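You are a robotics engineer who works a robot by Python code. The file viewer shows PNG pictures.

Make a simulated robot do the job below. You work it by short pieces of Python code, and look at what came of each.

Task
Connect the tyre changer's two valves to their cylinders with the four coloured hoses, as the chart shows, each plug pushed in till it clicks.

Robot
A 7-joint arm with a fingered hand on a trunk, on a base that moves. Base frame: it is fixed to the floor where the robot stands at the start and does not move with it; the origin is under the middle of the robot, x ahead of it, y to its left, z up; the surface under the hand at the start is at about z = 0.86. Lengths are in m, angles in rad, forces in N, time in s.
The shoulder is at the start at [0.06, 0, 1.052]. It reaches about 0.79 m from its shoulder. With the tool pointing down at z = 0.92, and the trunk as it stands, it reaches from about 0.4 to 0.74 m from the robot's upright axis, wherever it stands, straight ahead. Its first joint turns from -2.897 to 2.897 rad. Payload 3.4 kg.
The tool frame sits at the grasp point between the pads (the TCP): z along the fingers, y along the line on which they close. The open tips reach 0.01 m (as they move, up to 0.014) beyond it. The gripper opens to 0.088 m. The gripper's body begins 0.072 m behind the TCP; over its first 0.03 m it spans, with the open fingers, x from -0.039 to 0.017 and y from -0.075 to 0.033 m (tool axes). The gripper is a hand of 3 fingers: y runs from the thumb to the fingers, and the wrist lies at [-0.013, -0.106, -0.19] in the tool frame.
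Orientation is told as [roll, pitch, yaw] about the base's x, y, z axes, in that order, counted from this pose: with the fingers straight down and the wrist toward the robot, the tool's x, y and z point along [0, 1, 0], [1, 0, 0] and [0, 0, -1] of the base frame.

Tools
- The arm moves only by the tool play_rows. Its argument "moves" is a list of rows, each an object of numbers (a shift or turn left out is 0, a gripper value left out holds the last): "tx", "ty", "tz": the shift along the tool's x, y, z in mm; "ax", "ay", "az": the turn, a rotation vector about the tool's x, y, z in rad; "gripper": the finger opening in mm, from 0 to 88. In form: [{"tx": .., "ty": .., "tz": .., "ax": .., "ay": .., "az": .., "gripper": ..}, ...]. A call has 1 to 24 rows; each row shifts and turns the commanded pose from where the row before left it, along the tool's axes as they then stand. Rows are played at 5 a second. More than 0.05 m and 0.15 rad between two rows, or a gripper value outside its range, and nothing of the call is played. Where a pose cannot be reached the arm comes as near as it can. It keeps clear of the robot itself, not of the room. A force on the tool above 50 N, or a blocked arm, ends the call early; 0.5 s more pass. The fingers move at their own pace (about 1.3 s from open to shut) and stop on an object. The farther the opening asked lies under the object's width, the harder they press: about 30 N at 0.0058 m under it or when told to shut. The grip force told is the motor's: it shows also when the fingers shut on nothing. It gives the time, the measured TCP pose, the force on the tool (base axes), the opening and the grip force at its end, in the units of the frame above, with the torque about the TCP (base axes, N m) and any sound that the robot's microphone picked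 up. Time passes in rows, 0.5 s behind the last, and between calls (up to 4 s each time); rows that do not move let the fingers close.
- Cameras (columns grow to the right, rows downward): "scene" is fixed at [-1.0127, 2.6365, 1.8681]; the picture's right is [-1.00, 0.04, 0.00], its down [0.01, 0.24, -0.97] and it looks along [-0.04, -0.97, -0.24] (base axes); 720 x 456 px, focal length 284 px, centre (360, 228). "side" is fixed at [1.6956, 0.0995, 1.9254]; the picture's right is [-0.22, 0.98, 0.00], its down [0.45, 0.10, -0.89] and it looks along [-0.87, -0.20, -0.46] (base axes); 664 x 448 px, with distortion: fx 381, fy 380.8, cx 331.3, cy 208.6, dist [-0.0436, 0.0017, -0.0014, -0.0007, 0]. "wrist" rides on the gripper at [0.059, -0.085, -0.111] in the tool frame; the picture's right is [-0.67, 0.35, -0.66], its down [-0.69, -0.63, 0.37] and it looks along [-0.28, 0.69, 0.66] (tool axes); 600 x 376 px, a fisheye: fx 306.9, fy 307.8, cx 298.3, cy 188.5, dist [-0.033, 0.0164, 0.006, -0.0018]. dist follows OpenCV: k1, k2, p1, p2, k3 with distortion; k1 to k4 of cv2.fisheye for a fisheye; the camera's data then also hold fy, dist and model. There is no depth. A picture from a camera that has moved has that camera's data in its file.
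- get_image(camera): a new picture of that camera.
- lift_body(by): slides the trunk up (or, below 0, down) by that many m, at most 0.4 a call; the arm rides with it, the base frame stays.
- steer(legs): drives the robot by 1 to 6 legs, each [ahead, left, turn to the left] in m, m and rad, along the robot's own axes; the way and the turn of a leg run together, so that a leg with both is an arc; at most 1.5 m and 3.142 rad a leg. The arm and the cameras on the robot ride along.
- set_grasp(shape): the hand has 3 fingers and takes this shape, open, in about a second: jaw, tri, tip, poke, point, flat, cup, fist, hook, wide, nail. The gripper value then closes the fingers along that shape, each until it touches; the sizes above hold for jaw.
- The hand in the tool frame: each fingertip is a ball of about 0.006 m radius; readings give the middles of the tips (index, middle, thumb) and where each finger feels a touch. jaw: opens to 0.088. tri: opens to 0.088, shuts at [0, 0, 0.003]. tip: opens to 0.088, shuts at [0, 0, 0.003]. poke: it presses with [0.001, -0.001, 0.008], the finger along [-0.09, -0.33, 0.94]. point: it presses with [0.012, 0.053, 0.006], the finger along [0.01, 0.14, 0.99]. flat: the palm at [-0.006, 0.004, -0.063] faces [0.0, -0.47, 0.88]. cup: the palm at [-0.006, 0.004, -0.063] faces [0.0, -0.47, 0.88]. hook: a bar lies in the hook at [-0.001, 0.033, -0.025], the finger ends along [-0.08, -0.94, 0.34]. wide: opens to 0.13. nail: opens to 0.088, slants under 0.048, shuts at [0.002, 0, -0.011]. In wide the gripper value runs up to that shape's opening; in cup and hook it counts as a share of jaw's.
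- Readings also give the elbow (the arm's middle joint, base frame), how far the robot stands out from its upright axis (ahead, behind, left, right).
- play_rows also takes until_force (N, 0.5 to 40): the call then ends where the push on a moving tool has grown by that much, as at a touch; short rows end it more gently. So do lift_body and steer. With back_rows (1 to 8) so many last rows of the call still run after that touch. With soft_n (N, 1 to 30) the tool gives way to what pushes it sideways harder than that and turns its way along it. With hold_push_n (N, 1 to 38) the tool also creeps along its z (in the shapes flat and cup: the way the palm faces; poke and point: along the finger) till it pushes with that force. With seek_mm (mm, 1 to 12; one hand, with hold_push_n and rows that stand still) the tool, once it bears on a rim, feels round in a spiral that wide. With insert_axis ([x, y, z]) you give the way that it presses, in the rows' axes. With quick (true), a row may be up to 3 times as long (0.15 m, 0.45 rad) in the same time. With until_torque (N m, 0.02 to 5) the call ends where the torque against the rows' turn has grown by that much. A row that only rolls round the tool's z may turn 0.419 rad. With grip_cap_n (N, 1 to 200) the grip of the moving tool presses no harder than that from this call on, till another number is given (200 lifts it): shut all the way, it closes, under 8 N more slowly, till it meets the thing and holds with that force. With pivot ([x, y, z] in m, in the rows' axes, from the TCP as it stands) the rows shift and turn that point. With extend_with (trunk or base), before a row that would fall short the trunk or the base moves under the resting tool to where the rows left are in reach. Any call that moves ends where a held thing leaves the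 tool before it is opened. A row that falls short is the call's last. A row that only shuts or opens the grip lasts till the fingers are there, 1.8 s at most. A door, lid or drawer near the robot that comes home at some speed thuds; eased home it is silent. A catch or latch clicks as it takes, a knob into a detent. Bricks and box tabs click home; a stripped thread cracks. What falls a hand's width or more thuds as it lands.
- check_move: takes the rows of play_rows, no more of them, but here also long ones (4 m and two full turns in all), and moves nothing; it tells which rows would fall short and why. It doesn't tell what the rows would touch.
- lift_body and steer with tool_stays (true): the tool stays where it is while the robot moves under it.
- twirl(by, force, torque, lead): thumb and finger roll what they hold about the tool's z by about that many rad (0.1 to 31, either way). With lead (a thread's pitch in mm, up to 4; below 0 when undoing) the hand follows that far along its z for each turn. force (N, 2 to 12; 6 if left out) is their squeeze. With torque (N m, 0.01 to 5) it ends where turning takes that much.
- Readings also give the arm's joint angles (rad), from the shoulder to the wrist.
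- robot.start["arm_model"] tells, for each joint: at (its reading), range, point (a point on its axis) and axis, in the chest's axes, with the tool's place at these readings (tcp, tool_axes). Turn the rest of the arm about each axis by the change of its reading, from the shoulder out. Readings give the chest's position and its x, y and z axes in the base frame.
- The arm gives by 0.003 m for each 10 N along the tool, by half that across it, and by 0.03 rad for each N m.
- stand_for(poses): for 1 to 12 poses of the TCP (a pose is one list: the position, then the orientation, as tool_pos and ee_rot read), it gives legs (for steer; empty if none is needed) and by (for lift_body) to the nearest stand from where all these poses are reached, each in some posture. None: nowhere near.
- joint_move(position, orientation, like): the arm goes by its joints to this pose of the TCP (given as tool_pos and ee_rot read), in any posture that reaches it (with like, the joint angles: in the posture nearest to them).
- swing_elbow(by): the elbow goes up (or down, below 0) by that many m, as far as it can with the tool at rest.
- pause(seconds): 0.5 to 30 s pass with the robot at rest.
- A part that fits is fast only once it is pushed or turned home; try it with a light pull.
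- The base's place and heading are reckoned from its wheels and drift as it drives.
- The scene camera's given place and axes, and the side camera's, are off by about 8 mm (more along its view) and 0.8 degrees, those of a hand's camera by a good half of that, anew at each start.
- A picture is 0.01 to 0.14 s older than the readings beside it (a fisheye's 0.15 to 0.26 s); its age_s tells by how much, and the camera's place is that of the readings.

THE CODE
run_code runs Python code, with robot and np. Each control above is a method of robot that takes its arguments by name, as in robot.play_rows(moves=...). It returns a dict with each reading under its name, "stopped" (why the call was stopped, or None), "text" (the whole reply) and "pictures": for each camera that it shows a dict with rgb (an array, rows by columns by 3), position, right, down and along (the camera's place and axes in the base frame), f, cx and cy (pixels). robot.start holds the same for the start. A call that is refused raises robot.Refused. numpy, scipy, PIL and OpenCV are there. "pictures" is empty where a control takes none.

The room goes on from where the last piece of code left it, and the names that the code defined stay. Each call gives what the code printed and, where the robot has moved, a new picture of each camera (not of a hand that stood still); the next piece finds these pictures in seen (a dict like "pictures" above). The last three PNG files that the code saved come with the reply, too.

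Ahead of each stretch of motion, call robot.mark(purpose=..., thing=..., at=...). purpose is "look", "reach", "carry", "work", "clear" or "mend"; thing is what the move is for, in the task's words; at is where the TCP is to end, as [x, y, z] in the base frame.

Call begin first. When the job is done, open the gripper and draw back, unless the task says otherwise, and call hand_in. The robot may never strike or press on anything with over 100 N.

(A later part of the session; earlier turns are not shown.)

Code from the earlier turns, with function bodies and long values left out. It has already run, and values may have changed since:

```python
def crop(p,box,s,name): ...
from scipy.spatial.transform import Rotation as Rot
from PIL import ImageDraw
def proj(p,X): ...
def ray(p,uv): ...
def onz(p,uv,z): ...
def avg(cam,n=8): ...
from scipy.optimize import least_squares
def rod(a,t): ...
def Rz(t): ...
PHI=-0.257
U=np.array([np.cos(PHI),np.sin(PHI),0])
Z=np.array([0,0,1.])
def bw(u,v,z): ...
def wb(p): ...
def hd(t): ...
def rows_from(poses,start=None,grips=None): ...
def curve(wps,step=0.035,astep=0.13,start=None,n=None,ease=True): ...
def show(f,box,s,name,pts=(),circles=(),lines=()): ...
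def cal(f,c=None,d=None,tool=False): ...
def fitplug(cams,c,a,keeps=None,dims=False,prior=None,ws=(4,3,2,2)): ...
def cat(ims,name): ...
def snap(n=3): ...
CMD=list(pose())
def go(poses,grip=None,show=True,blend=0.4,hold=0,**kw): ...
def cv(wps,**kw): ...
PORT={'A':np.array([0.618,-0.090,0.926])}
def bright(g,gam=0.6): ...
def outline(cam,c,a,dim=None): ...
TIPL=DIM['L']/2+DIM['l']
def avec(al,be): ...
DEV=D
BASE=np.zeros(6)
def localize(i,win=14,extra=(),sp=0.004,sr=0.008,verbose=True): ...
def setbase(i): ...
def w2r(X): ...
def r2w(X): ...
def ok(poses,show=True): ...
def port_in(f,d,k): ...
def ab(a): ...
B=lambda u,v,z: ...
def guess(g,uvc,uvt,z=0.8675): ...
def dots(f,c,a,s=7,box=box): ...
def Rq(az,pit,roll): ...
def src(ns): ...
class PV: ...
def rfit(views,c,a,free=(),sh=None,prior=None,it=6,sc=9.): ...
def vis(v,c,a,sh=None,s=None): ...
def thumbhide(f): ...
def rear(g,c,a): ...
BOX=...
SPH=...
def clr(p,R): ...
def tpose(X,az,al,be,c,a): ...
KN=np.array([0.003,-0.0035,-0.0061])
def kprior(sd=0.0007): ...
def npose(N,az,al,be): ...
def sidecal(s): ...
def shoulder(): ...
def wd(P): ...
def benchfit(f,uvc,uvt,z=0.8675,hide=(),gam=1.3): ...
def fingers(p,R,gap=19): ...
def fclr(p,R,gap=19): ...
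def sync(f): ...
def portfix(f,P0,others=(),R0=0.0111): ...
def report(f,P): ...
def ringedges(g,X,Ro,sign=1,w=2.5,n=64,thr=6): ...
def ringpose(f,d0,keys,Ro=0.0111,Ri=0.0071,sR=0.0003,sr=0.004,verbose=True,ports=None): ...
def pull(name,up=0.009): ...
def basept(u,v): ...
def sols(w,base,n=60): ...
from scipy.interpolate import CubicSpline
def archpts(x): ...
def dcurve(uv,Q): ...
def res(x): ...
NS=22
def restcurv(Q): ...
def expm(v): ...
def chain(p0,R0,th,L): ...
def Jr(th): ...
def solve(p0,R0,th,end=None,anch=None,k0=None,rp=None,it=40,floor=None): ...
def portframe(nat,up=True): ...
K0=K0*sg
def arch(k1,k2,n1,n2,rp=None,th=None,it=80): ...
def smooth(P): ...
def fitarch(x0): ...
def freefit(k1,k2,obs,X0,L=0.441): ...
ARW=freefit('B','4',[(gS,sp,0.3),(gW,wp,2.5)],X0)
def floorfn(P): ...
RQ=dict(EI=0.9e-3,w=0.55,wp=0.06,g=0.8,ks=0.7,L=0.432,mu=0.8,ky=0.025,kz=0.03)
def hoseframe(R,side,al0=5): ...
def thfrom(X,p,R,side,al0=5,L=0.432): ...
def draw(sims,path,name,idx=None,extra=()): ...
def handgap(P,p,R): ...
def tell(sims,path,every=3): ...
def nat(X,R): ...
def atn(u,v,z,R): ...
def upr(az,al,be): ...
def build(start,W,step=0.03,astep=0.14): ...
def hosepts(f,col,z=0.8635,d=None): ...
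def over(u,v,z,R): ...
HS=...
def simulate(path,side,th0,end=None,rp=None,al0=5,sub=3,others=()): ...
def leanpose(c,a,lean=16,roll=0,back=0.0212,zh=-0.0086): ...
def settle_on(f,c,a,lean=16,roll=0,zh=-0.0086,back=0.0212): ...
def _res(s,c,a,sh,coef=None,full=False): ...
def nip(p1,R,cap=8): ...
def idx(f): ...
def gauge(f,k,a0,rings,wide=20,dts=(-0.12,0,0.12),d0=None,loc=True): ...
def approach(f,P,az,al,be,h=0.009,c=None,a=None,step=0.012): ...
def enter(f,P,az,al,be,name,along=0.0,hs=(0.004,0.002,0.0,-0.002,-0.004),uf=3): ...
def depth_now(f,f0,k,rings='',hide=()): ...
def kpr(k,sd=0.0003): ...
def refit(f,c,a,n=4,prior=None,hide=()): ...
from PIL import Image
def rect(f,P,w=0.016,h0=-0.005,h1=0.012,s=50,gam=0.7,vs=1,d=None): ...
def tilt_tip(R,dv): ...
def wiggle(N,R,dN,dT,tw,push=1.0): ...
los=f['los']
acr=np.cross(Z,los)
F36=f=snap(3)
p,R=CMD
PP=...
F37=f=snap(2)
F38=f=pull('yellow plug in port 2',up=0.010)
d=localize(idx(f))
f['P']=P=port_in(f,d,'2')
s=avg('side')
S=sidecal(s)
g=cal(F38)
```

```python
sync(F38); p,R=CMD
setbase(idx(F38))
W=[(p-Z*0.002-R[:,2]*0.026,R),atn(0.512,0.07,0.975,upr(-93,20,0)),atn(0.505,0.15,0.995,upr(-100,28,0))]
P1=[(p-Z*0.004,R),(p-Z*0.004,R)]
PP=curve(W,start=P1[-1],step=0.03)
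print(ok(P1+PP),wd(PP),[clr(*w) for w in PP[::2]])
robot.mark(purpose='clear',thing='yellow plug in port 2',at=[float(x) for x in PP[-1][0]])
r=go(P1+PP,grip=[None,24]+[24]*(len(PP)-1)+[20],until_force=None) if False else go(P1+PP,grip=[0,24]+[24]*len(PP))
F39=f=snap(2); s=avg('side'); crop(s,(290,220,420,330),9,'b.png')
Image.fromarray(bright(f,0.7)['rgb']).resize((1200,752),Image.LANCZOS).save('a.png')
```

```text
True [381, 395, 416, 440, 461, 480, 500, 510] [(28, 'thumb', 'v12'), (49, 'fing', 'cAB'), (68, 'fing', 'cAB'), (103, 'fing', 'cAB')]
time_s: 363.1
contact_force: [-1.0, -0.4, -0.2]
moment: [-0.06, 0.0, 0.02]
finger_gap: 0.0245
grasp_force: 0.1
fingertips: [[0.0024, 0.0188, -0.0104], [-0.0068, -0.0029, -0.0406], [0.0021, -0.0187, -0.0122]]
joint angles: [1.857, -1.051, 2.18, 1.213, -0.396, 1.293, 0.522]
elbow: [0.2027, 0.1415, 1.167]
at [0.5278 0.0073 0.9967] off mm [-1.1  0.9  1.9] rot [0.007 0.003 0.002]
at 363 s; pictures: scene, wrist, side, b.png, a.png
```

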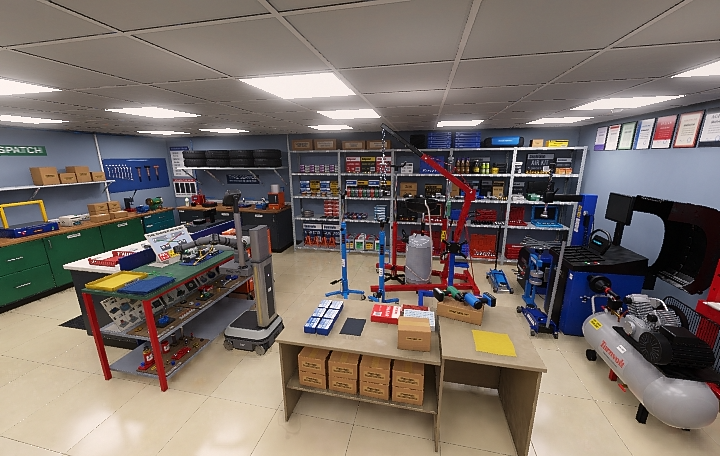

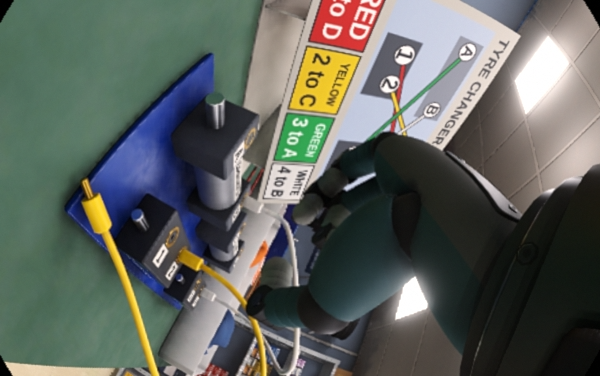

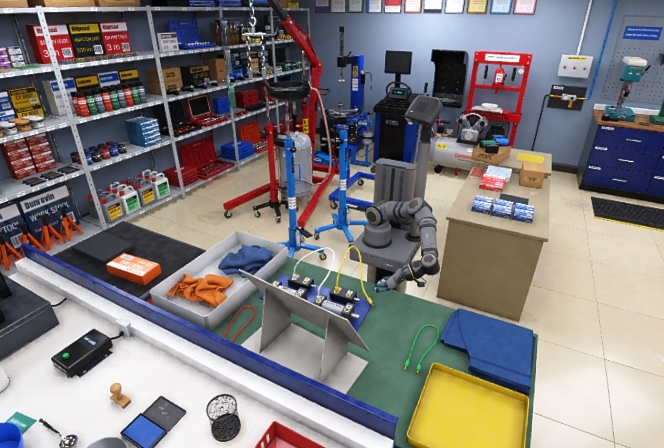

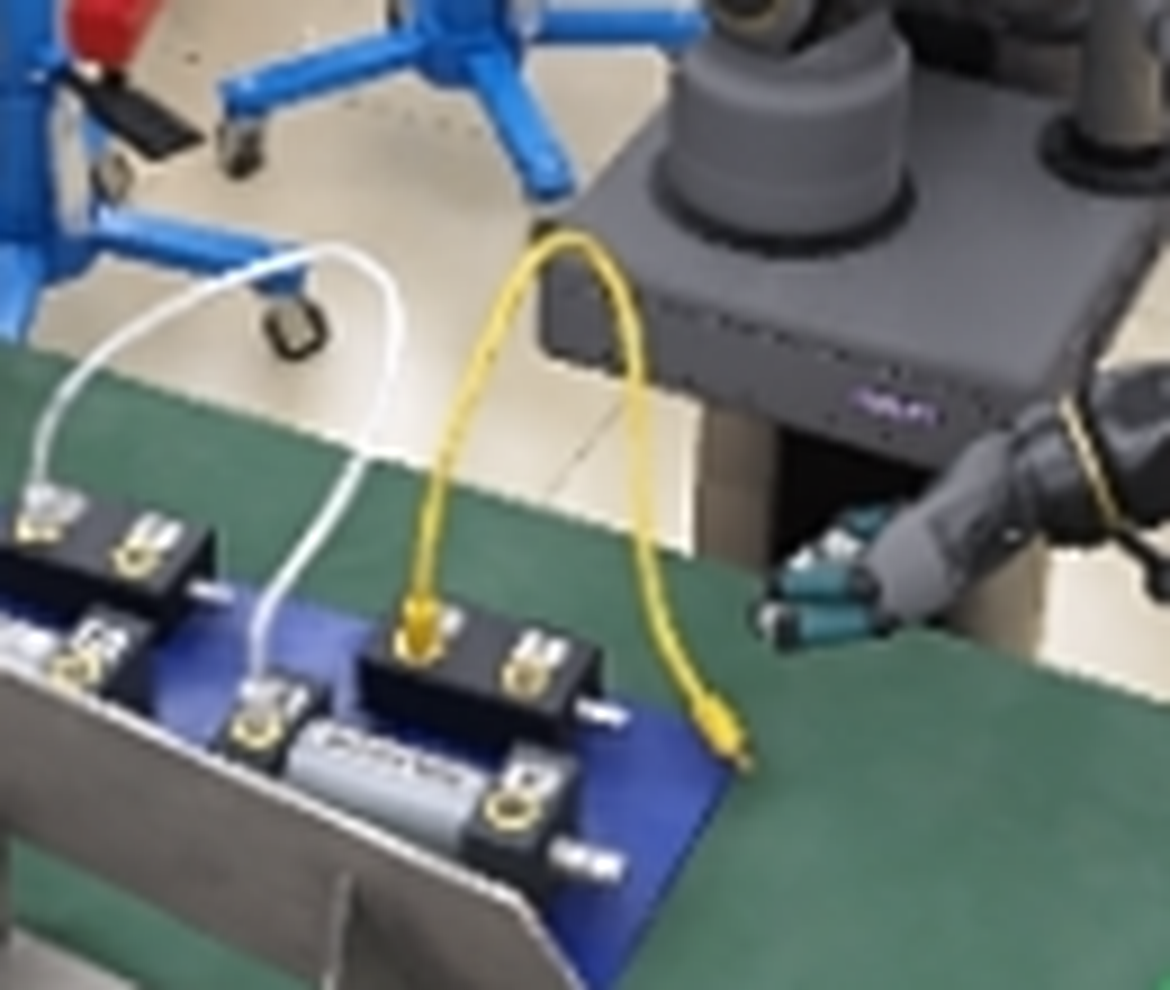

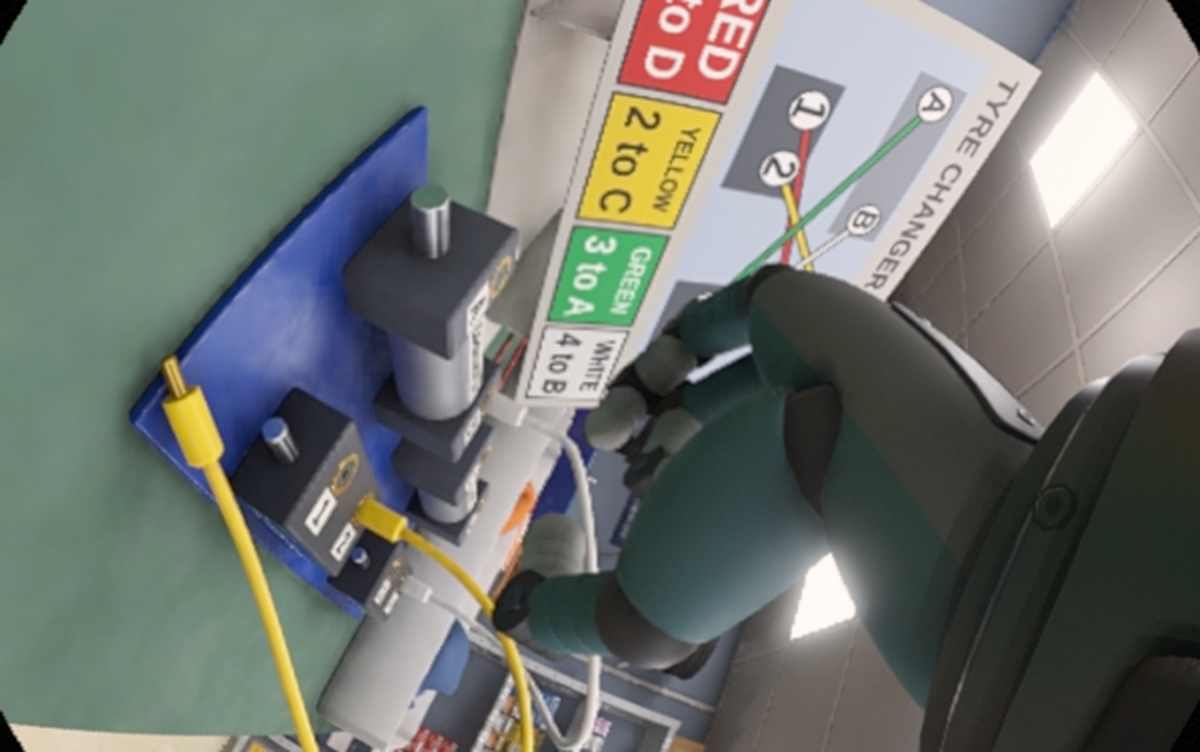

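```python
f=F39; d=localize(idx(f)); g=cal(f,d=d); S=sidecal(s)
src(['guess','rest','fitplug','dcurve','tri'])
c,a=guess(g,(96.5,213),(84.5,180),0.875)
print(np.round(wb(c),3),np.round(wb(a),2))
c,a,_=fitplug([g],c,a,ws=(6,4,2,2))
for k in range(2):
    v=PV(g,c,a,hide=rear(g,c,a),sig=0.6,gam=1.3); c,a,sh,sd,rms=rfit([v],c,a,it=6)
print('plug',np.round(wb(c),4),'bearing %.1f el %.1f'%(np.degrees(np.arctan2(a[1],a[0])-PHI),np.degrees(np.arcsin(a[2]))),'rms %.1f'%rms,'tip',np.round(wb(c+a*TIPL),4),np.round(sd*1e3,2))
cY,aY=c,a
cat(vis(v,c,a),'a.png')
print(proj(S,c),(290+720/9,220+730/9))
```

```text
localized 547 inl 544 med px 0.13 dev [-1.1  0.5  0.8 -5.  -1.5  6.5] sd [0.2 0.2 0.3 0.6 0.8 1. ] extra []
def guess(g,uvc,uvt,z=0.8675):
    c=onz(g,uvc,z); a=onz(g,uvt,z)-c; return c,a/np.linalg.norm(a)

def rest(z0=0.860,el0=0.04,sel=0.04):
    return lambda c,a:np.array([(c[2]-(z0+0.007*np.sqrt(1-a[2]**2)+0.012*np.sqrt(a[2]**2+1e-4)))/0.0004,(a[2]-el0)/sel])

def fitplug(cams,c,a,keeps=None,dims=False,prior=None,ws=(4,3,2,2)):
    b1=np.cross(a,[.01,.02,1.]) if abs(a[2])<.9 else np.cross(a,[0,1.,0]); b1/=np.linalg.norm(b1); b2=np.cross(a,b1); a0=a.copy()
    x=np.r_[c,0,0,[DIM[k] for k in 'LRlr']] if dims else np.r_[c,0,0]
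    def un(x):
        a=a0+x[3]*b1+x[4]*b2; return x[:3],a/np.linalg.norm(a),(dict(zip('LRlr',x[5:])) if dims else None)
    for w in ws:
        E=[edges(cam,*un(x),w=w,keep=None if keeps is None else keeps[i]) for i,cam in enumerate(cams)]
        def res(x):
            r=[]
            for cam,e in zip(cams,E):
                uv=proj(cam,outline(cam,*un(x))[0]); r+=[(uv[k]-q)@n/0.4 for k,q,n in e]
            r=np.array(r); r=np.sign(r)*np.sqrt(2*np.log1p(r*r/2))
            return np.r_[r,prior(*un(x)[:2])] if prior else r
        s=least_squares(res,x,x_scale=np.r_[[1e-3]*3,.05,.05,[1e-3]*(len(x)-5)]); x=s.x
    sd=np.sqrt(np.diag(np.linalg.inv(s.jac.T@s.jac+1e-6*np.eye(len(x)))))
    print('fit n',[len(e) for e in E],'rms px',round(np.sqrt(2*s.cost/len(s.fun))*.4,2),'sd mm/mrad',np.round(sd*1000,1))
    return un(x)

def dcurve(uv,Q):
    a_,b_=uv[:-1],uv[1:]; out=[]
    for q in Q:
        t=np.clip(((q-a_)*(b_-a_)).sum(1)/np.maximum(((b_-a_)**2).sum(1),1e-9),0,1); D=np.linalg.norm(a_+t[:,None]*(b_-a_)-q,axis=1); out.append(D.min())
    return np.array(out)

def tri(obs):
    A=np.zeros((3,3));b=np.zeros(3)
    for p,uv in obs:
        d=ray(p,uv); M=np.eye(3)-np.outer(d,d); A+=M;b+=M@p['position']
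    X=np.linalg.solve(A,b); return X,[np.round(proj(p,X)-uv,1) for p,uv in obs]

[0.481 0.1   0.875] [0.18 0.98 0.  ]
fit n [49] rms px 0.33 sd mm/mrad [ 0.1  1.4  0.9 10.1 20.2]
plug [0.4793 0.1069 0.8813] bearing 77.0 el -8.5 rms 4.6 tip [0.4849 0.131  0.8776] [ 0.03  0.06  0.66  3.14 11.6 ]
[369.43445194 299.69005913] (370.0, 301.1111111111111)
at 363 s; pictures: a.png
```

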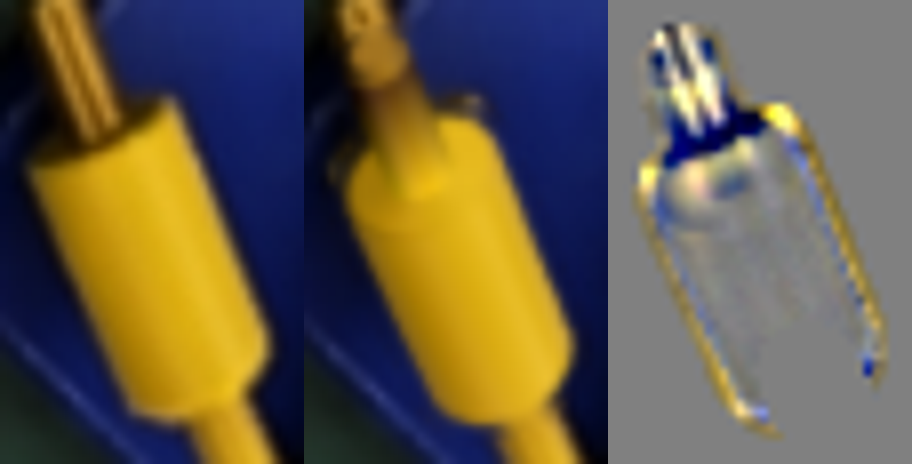

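```python
def dirv(be,el): be,el=np.radians([be,el]); return hd(PHI+be)*np.cos(el)+Z*np.sin(el)
def bel(a): return np.round([np.degrees(np.arctan2(a[1],a[0])-PHI),np.degrees(np.arcsin(a[2]))],1)
ims=[]
for el in (-20,-32):
    c=onz(g,(97,213),0.878); a=dirv(68,el)
    c,a,_=fitplug([g],c,a,ws=(3,2,2))
    print(np.round(wb(c),4),bel(a),'front rim low %.4f'%(c[2]+a[2]*0.012-0.007*np.sqrt(1-a[2]**2)),'tip',np.round(wb(c+a*TIPL),4))
    im=show(bright(g,0.8),(65,165,130,250),10,None); dd=ImageDraw.Draw(im)
    for q in proj(g,outline(g,c,a)[0]):
        x,y=(q[0]-65+.5)*10-.5,(q[1]-165+.5)*10-.5; dd.ellipse([x-2,y-2,x+2,y+2],fill=(255,0,255))
    b1=np.cross(a,Z); b1/=np.linalg.norm(b1); b2=np.cross(a,b1)
    for q in proj(g,np.array([c+a*0.012+0.007*(b1*np.cos(t)+b2*np.sin(t)) for t in np.linspace(0,6.28,24)])):
        x,y=(q[0]-65+.5)*10-.5,(q[1]-165+.5)*10-.5; dd.ellipse([x-2,y-2,x+2,y+2],fill=(0,255,255))
    ims.append(im)
cat(ims,'a.png')
```

```text
fit n [57] rms px 0.31 sd mm/mrad [ 0.1  0.8  0.6 22.1 40.2]
[0.4801 0.1073 0.8799] [ 59.1 -36.1] front rim low 0.8672 tip [0.4904 0.1247 0.8652]
fit n [57] rms px 0.39 sd mm/mrad [ 0.1  1.2  1.  47.5 85.9]
[0.4798 0.1081 0.8807] [ 54.  -41.6] front rim low 0.8675 tip [0.4908 0.1232 0.8641]
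at 363 s; pictures: a.png
```

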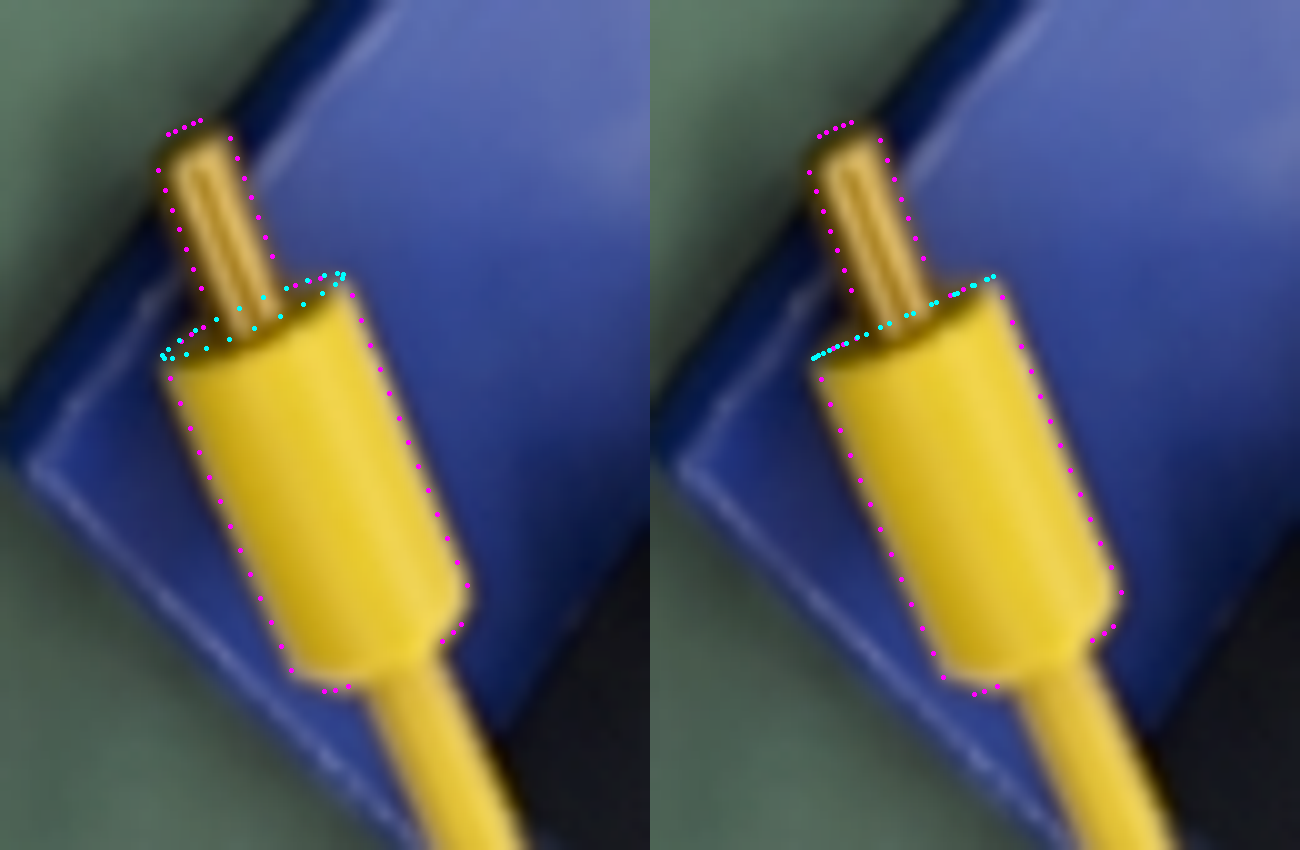

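```python
cY=bw(0.480,0.1072,0.8795); aY=dirv(62,-31)
def fitcurve(Pa,ta,Pb,tb,obs,X0,L=0.441):
    def pts(x):
        C=np.r_[[Pa],x.reshape(-1,3),[Pb]]; return CubicSpline(np.linspace(0,1,len(C)),C,bc_type=((1,ta*L),(1,tb*L)))(np.linspace(0,1,241))
    def res(x):
        X=pts(x); ds=np.linalg.norm(np.diff(X[::10],axis=0),axis=1)
        return np.r_[np.concatenate([dcurve(proj(g,X),q)/sd for g,q,sd in obs]),(ds/(L/24)-1)/0.03,np.diff(X[::20],3,axis=0).ravel()/0.006]
    x0=CubicSpline(np.linspace(0,1,len(X0)),X0)(np.linspace(0,1,9)[1:-1]); s_=least_squares(res,x0.ravel(),loss='soft_l1'); X=pts(s_.x); print('cost',round(s_.cost,1),'len',round(np.linalg.norm(np.diff(X,axis=0),axis=1).sum(),3)); print(np.round([wb(q) for q in X[::20]],3)); return X
ow=np.array([(215,470),(245,550),(275,640),(305,750),(405,532),(450,565),(490,605),(515,660),(527,750)])/2-.25
os_=np.array([(420,600),(435,490),(470,370),(510,280),(565,238),(610,275),(635,360),(642,480),(655,610),(695,700)])/9+[289.5,219.5]
X0=np.array([PORT['2']+Z*0.025,bw(0.48,-0.02,1.04),bw(0.39,0.0,1.05),bw(0.42,0.04,0.95),cY-aY*0.012])
XY=fitcurve(PORT['2']+Z*0.025,Z,cY-aY*0.012,aY,[(g,ow,1.0),(S,os_,0.7)],X0)
print(np.round([wb(q) for q in ARW[::20]],3))
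print(RQ); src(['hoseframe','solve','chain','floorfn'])
```

```text
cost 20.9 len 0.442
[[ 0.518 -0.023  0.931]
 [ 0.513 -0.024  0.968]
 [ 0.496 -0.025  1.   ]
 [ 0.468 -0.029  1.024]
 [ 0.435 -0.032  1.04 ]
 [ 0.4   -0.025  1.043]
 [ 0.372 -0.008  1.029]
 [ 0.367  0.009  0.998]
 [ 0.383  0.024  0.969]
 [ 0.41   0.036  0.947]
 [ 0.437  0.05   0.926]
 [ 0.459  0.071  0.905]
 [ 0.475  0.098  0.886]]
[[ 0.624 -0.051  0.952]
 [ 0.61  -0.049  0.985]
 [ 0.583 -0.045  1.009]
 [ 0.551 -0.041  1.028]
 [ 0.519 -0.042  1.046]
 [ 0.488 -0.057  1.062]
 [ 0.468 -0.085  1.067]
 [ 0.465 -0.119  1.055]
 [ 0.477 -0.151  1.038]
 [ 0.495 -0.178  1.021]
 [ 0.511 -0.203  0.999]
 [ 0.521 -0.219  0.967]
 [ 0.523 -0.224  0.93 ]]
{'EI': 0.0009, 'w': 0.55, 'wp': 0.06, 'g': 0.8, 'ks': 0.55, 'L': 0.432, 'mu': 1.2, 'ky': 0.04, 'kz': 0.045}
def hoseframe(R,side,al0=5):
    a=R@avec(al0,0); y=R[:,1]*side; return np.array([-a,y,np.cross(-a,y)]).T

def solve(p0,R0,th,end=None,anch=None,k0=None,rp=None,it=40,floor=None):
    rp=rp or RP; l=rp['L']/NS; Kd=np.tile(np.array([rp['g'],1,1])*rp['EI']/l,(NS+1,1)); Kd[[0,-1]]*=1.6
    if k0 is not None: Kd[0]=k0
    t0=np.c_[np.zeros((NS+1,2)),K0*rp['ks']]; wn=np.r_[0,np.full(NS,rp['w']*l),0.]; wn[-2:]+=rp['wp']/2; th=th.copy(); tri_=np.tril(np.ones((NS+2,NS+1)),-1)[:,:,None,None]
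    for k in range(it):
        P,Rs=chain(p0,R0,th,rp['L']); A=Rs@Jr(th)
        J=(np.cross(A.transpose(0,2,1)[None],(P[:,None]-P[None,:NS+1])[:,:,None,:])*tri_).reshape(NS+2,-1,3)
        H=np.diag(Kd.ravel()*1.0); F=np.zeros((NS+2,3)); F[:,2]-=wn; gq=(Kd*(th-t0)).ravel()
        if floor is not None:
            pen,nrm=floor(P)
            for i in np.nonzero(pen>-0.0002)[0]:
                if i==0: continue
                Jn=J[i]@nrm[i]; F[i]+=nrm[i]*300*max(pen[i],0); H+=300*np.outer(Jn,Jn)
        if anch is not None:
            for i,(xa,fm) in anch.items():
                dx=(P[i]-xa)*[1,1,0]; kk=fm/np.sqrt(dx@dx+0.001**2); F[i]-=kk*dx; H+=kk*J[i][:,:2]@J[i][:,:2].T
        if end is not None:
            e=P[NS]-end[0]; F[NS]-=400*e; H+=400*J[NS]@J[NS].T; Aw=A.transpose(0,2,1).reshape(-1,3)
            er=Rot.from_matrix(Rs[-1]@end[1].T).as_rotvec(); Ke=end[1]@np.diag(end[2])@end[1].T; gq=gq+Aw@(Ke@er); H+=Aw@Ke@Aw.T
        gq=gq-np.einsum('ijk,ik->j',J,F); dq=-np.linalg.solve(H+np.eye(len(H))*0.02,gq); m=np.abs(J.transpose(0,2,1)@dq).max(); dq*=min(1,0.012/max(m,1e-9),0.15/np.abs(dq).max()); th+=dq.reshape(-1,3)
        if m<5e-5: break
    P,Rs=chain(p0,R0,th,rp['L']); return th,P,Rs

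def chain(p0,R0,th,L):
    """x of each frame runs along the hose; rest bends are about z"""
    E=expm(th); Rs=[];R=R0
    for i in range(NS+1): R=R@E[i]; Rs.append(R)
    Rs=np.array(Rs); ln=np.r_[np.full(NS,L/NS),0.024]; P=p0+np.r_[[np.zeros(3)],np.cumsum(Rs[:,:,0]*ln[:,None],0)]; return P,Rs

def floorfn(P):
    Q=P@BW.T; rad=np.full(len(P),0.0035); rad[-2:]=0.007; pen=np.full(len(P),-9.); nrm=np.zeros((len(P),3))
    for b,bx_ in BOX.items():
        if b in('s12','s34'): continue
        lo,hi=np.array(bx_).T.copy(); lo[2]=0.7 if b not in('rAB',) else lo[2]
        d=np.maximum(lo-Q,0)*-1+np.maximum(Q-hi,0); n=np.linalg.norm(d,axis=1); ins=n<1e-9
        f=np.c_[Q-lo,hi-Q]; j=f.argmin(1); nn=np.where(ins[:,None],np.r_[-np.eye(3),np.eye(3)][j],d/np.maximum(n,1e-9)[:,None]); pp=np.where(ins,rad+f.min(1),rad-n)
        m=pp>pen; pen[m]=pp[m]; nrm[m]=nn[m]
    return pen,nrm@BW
at 363 s; pictures: none, as the robot has not moved
```

```python
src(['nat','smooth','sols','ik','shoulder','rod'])
print(len(HS),NS,np.round(K0,2))
PSI=[0.]
def hoseframe(R,side,al0=5):
    a=R@avec(al0,0); y=R[:,1]*side; y=rod(a,-np.radians(PSI[0])*side)@y; return np.array([-a,y,np.cross(-a,y)]).T
R_=np.eye(3); PSI[0]=30; print(hoseframe(R_,1,0)[:,1])
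cr,ar=w2r(cY),Rz(-BASE[5])@aY
for roll in (0,-20,-30):
    G=leanpose(cr,ar,16,roll,0.0212,-0.007); print(roll,clr(*G),fclr(*G),wd([G]),handgap(XY[::-10],*G))
```

```text
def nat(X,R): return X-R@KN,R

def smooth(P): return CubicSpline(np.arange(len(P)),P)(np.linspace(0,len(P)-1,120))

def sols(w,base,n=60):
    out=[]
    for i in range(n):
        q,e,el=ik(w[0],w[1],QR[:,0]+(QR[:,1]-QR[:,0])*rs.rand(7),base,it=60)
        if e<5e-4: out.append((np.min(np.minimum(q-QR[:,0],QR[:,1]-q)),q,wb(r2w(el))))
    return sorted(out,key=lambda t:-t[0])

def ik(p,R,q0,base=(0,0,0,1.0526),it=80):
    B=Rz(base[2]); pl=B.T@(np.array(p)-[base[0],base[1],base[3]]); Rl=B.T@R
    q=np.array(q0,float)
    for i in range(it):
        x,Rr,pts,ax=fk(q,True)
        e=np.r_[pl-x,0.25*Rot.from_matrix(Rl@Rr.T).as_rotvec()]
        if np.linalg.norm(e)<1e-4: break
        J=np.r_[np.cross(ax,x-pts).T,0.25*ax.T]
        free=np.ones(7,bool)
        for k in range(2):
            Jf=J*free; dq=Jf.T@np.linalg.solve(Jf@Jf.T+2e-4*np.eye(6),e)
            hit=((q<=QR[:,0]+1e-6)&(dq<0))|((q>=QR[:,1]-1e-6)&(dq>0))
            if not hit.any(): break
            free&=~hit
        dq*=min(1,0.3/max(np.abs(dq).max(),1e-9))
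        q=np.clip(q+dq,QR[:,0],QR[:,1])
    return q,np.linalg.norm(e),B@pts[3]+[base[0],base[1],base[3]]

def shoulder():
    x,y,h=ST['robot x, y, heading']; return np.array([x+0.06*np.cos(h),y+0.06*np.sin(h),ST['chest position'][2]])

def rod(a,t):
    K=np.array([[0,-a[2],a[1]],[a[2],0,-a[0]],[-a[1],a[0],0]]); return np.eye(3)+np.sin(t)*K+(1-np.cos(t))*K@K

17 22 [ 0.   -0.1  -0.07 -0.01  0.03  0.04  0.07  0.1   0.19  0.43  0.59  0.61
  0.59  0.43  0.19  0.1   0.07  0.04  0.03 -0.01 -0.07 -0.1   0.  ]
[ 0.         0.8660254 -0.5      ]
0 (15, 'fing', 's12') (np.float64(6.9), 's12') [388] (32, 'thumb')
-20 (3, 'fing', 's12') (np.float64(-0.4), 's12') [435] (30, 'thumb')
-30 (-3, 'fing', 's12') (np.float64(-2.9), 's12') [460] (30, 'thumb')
at 363 s; pictures: none, as the robot has not moved
```

```python
G=leanpose(cr,ar,15,0,0.0212,-0.007)
def carryC(G,al=20,az=-42):
    return [(G[0]+Z*0.022-U*0.006,G[1]),atn(0.445,0.095,0.98,Rq(62,48,12)),atn(0.415,0.035,1.045,upr(-102,18,5)),atn(0.41,-0.07,1.085,upr(-95,20,5)),atn(0.465,-0.155,1.10,upr(-80,24,3)),atn(0.56,-0.172,1.09,upr(-56,26,0)),atn(0.632,-0.147,1.025,upr(az,al+3,0))]
W=carryC(G); PP=curve(W,start=G,step=0.04,astep=0.14); print(len(PP),wd(PP))
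hov=(G[0]+Z*0.035+0*U,G[1])
pre=cv([atn(0.485,0.12,0.97,Rq(62,40,10)),hov],step=0.04,astep=0.14); print(len(pre),ok(pre),wd(pre))
end=tpose(B(0.629,-0.145,0.915),-42,20,0,np.array([0.021,-0.004,-0.001]),avec(20,0))
print(robot.check_move(moves=rows_from([pre[3],hov,G]+W+[end],tuple(CMD)))['text'][:600])
PSI[0]=24
X=XY[::-1]; X=np.r_[[r2w(G[0]+G[1]@KN)],X[8:]]
th0=thfrom(X[::8],G[0],G[1],1,al0=15)
Rend=np.array([-Z,hd(PHI+np.radians(183)),np.cross(-Z,hd(PHI+np.radians(183)))]).T
path=[G]+PP+[end]
sims=simulate(path,1,th0,end=(PORT['2']+Z*0.025,Rend,np.array([0.3,0.3,0.3])),al0=15,sub=2)
tell(sims,path,2); draw(sims,path,'a.png',extra=[ARW,XY])
print([handgap(ARW[::10],*w) for w in path[::2]]+[handgap(ARW[::10],*end)])
```

```text
21 [388, 396, 406, 415, 421, 424, 418, 406, 391, 363, 337, 319, 306, 306, 313, 325, 345, 365, 380, 392, 398]
8 True [503, 489, 474, 458, 441, 422, 403, 394]
every row is in reach
fingertips at the last pose, as now bent (base frame): [[0.591, -0.288, 0.96], [0.558, -0.279, 0.979], [0.558, -0.307, 0.961]]
0:(6,3|43t) 2:(4,3|45t) 4:(2,3|46t) 6:(2,1|47t) 8:(6,-7|50f) 10:(12,-12|41f) 12:(15,-16|36f) 14:(18,-18|31f) 16:(20,-20|28f) 18:(23,-19|27f) 20:(23,-12|31f) 22:(19,-4|40b)
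free plug [ 0.517 -0.023  0.921] bearing -177 el -88
[(130, 'body'), (130, 'body'), (145, 'fing'), (145, 'fing'), (121, 'fing'), (82, 'fing'), (37, 'fing'), (27, 'fing'), (48, 'thumb'), (27, 'cam'), (-8, 'cam'), (-24, 'wrist'), (-24, 'wrist')]
at 363 s; pictures: scene, wrist, side, a.png
```

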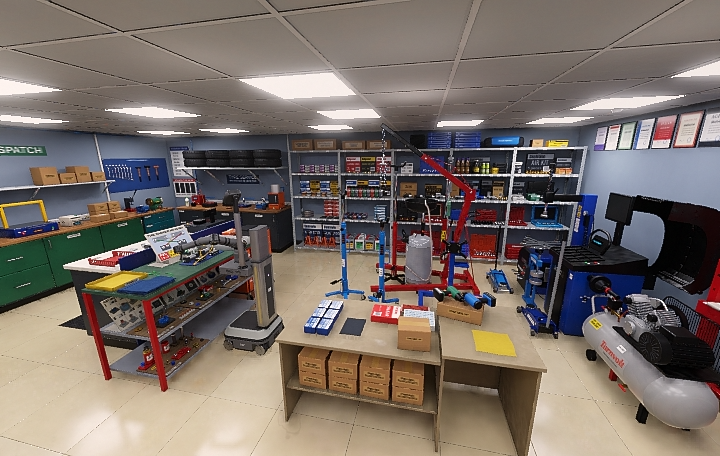

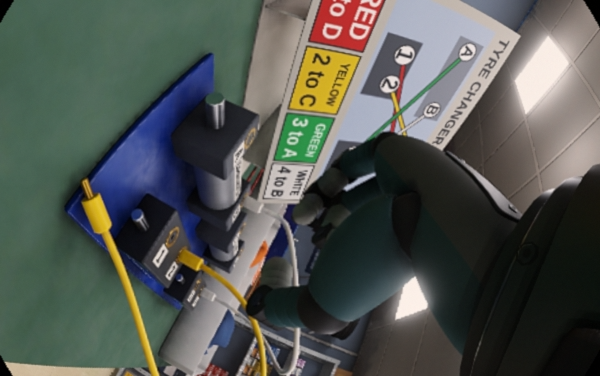

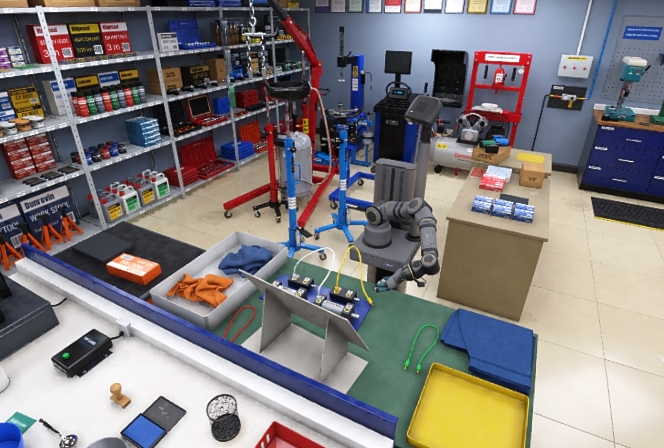

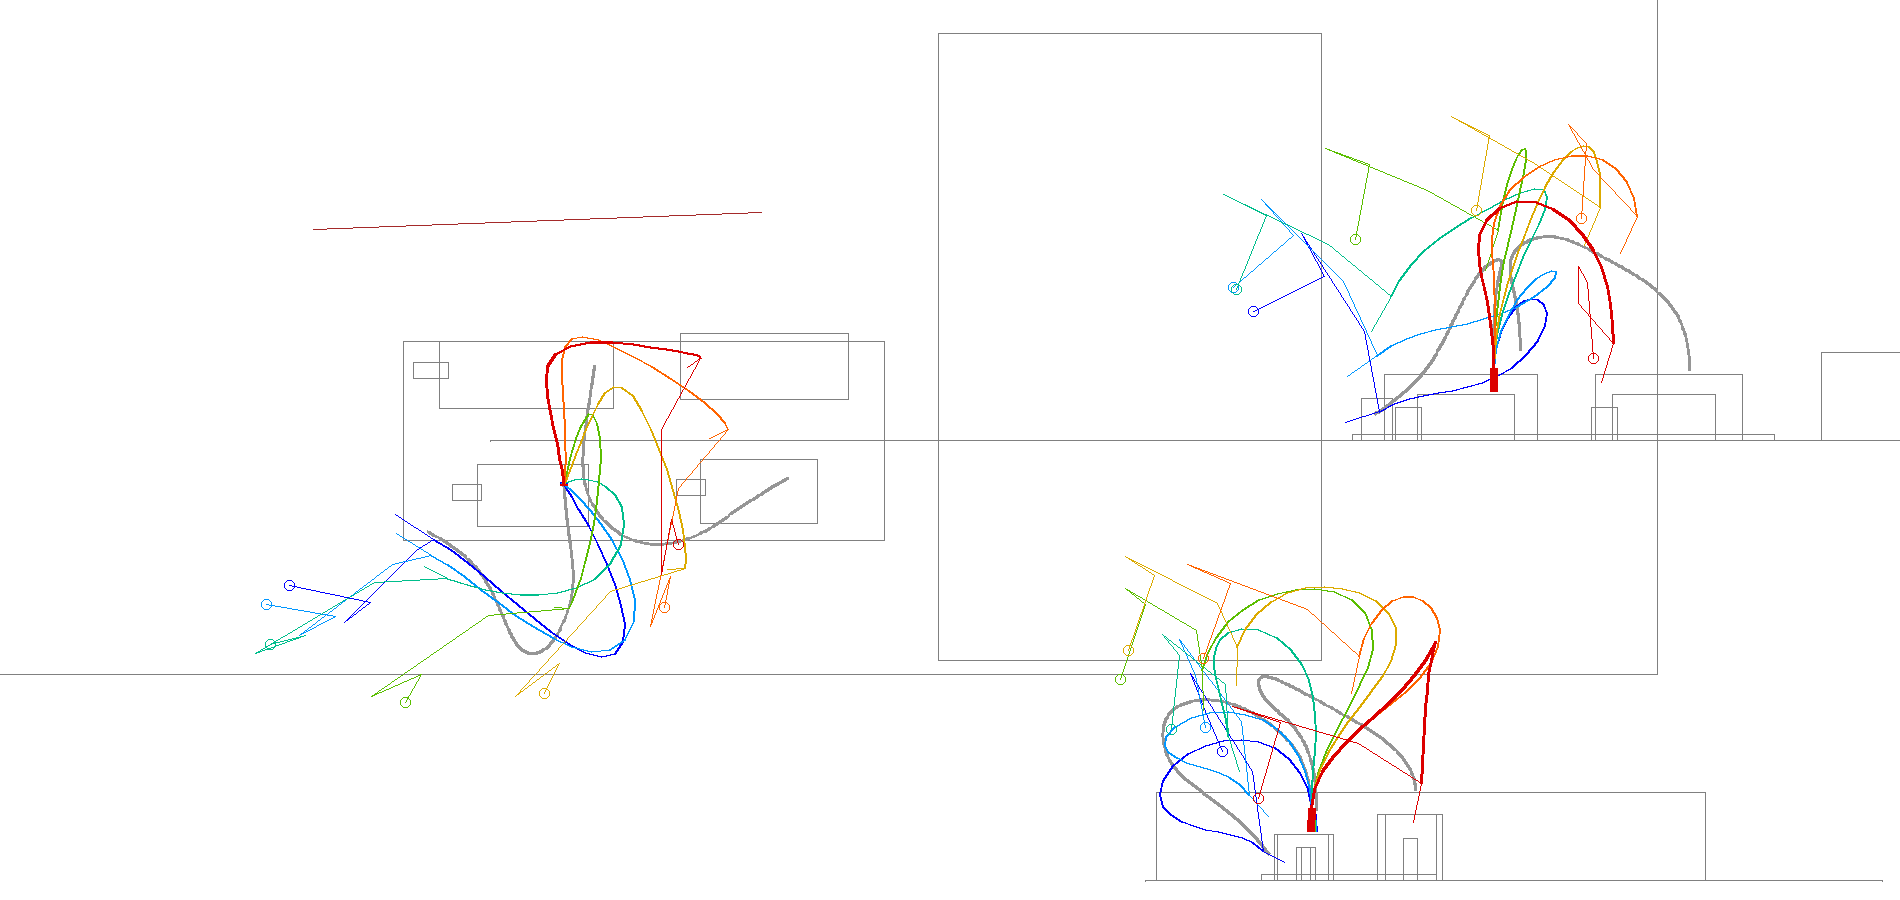

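```python
hov=(G[0]-G[1][:,2]*0.026,G[1])
pre=cv([atn(0.487,0.122,0.965,Rq(62,42,12)),hov],step=0.04,astep=0.14); print(len(pre),ok(pre),min(clr(*w) for w in pre),min(handgap(XY[::-10],*w) for w in pre))
robot.mark(purpose='reach',thing='free plug of the yellow hose',at=[float(x) for x in G[0]])
r=go(pre,grip=19,hold=1)
F40=f=snap(2); d=localize(idx(f)); g=cal(f,d=d)
show(bright(g,0.8),(120,80,400,330),5,'a.png',pts=[cY,cY+aY*TIPL,cY-aY*0.0212])
```

```text
8 True (41, 'fing', 's12') (43, 'thumb')
time_s: 365.4
contact_force: [0.3, 0.2, 1.1]
moment: [0.03, -0.04, 0.05]
finger_gap: 0.0181
grasp_force: 0.0
fingertips: [[0.0019, 0.0157, -0.01], [-0.0076, -0.0028, -0.0387], [0.0031, -0.0158, -0.0112]]
joint angles: [1.756, -0.717, 2.098, 1.854, -0.112, 0.714, 1.0]
elbow: [0.1589, 0.109, 1.2391]
at [ 0.483  -0.0311  0.9113] off mm [0.  1.  1.9] rot [-0.002  0.    -0.001]
localized 345 inl 345 med px 0.1 dev [-1.6  1.2  0.  -0.9  1.5  2.5] sd [0.4 0.3 0.3 0.8 1.  1.2] extra []
at 365 s; pictures: scene, wrist, side, a.png
```

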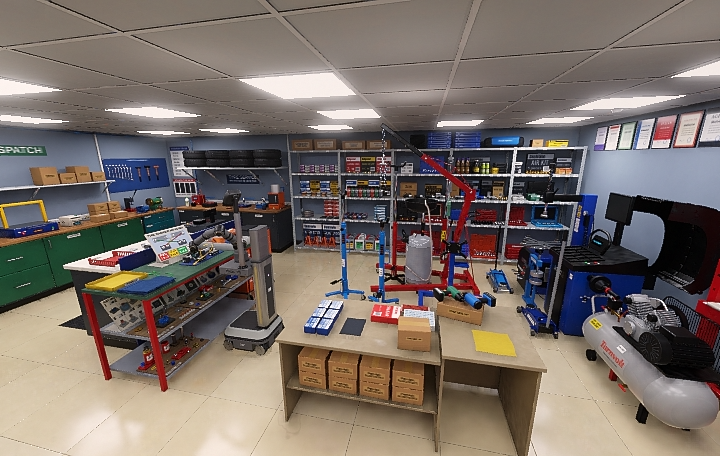

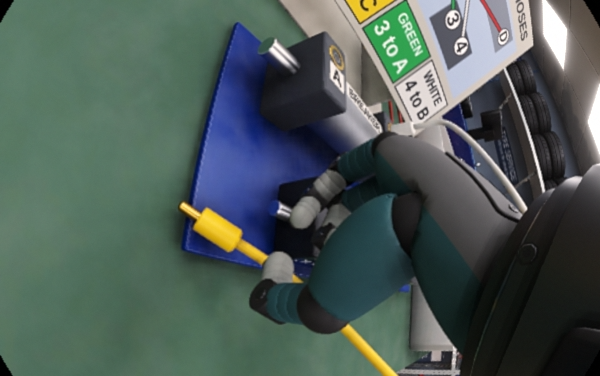

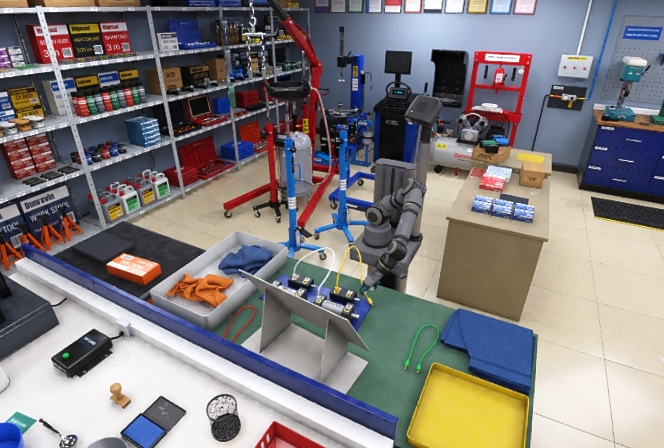

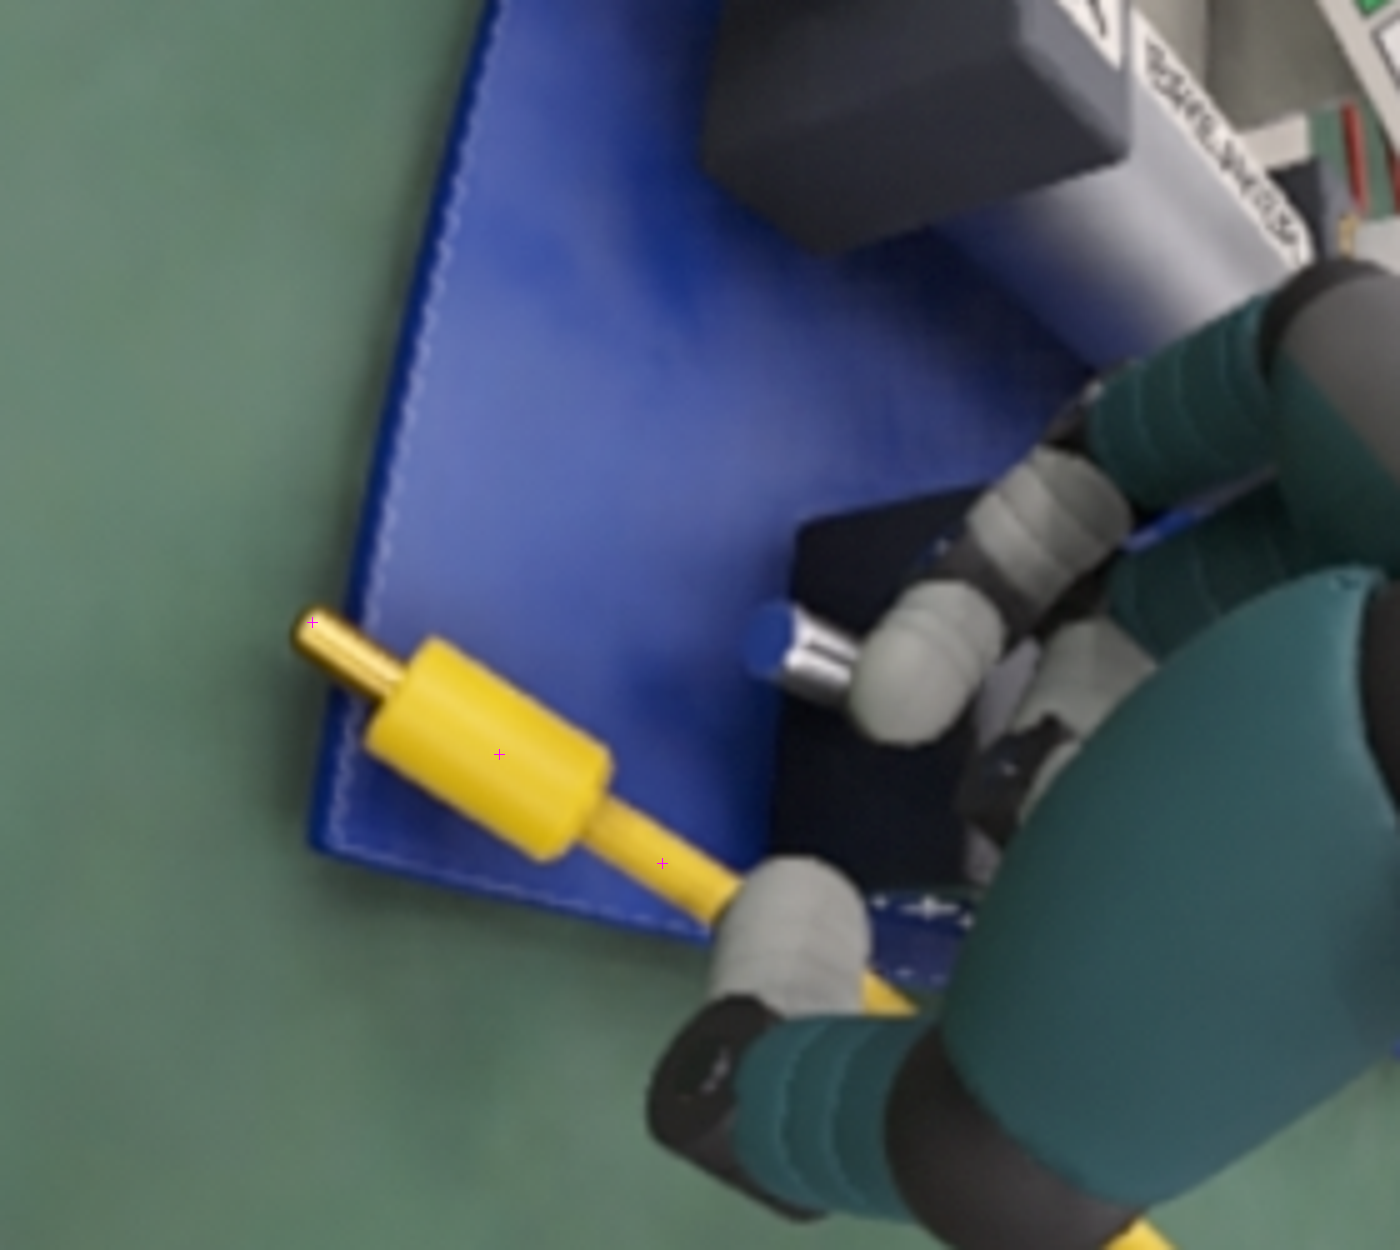

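```python
g39=cal(F39,d=DEV[idx(F39)]); g40=cal(F40,d=DEV[idx(F40)])
c,a,_=fitplug([g39,g40],cY,aY,ws=(4,2,2)); print(np.round(wb(c),4),bel(a))
c1,a1=c,a
for k in range(2):
    v=PV(g40,c1,a1,hide=rear(g40,c1,a1),sig=0.6,gam=1.3); c1,a1,sh,sd,rms=rfit([v],c1,a1,it=6)
print('one view',np.round(wb(c1),4),bel(a1),'diff along los %.1f'%((c1-c)@(c-g40['position'])/np.linalg.norm(c-g40['position'])*1e3))
cY,aY=c,a
def m2r(f,X,vec=False):
    d=DEV[idx(f)]; Rm=Rot.from_rotvec(d[3:]).as_matrix().T
    return Rm@X if vec else f['tp']+Rm@(X-f['tp']-d[:3])
cr,ar=m2r(F40,cY),m2r(F40,aY,True); sync(F40)
G=leanpose(cr,ar,15,0,0.0212,-0.007)
PP=cv([(G[0]-G[1][:,2]*0.011,G[1]),G],step=0.01,astep=0.06); print(len(PP),min(fclr(*w) for w in PP),ok(PP))
r=go(PP,until_force=3,hold=1,show=False); print(r['stopped'],r['contact_force'])
F41=f=snap(2); d=localize(idx(f)); g=cal(f,tool=True)
cc=f['tR'].T@(m2r(f,cY)-f['tp']); aa=f['tR'].T@m2r(f,aY,True); print('by map',np.round(cc*1e3,1),ab(aa),'at nails',np.round((cc+aa*(0.0025-cc[0])/aa[0])*1000,1))
cc,aa,_=fitplug([bright(g,0.8)],cc,aa,ws=(4,2,2))
for k in range(2):
    v=PV(g,cc,aa,hide=rear(g,cc,aa)+thumbhide(f),sig=0.6,gam=1.3); cc,aa,sh,sd,rms=rfit([v],cc,aa,it=5)
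print(np.round(cc*1000,1),ab(aa),'at nails',np.round((cc+aa*(0.0025-cc[0])/aa[0])*1000,1),'rms %.1f'%rms); f['plug']=(cc,aa)
dots(f,cc,aa,6,(190,140,360,310)).save('a.png')
```

```text
fit n [57, 57] rms px 0.33 sd mm/mrad [ 0.   0.2  0.2  7.4 12.8]
[0.4796 0.1099 0.8813] [ 67.5 -24.1]
one view [0.4795 0.1098 0.8811] [ 67.  -25.8] diff along los 0.3
5 (np.float64(8.4), 's12') True
at [ 0.4795 -0.0362  0.8808] off mm [ 0.  -1.2 -2.6] rot [ 0.003 -0.002  0.003]
None [0.2, -1.0, 0.6]
localized 350 inl 350 med px 0.1 dev [-1.5  2.5  2.1 -0.7  1.6  1.5] sd [0.5 0.3 0.3 0.8 1.  1.4] extra []
by map [22.8  0.  -1.9] [15.2  0.1] at nails [ 2.5 -0.  -7.4]
fit n [57] rms px 0.24 sd mm/mrad [ 0.1  0.3  0.4 10.9 16. ]
[22.5 -0.  -1.7] [21.8  3.5] at nails [ 2.5 -1.3 -9.7] rms 2.9
at 367 s; pictures: scene, wrist, side, a.png
```

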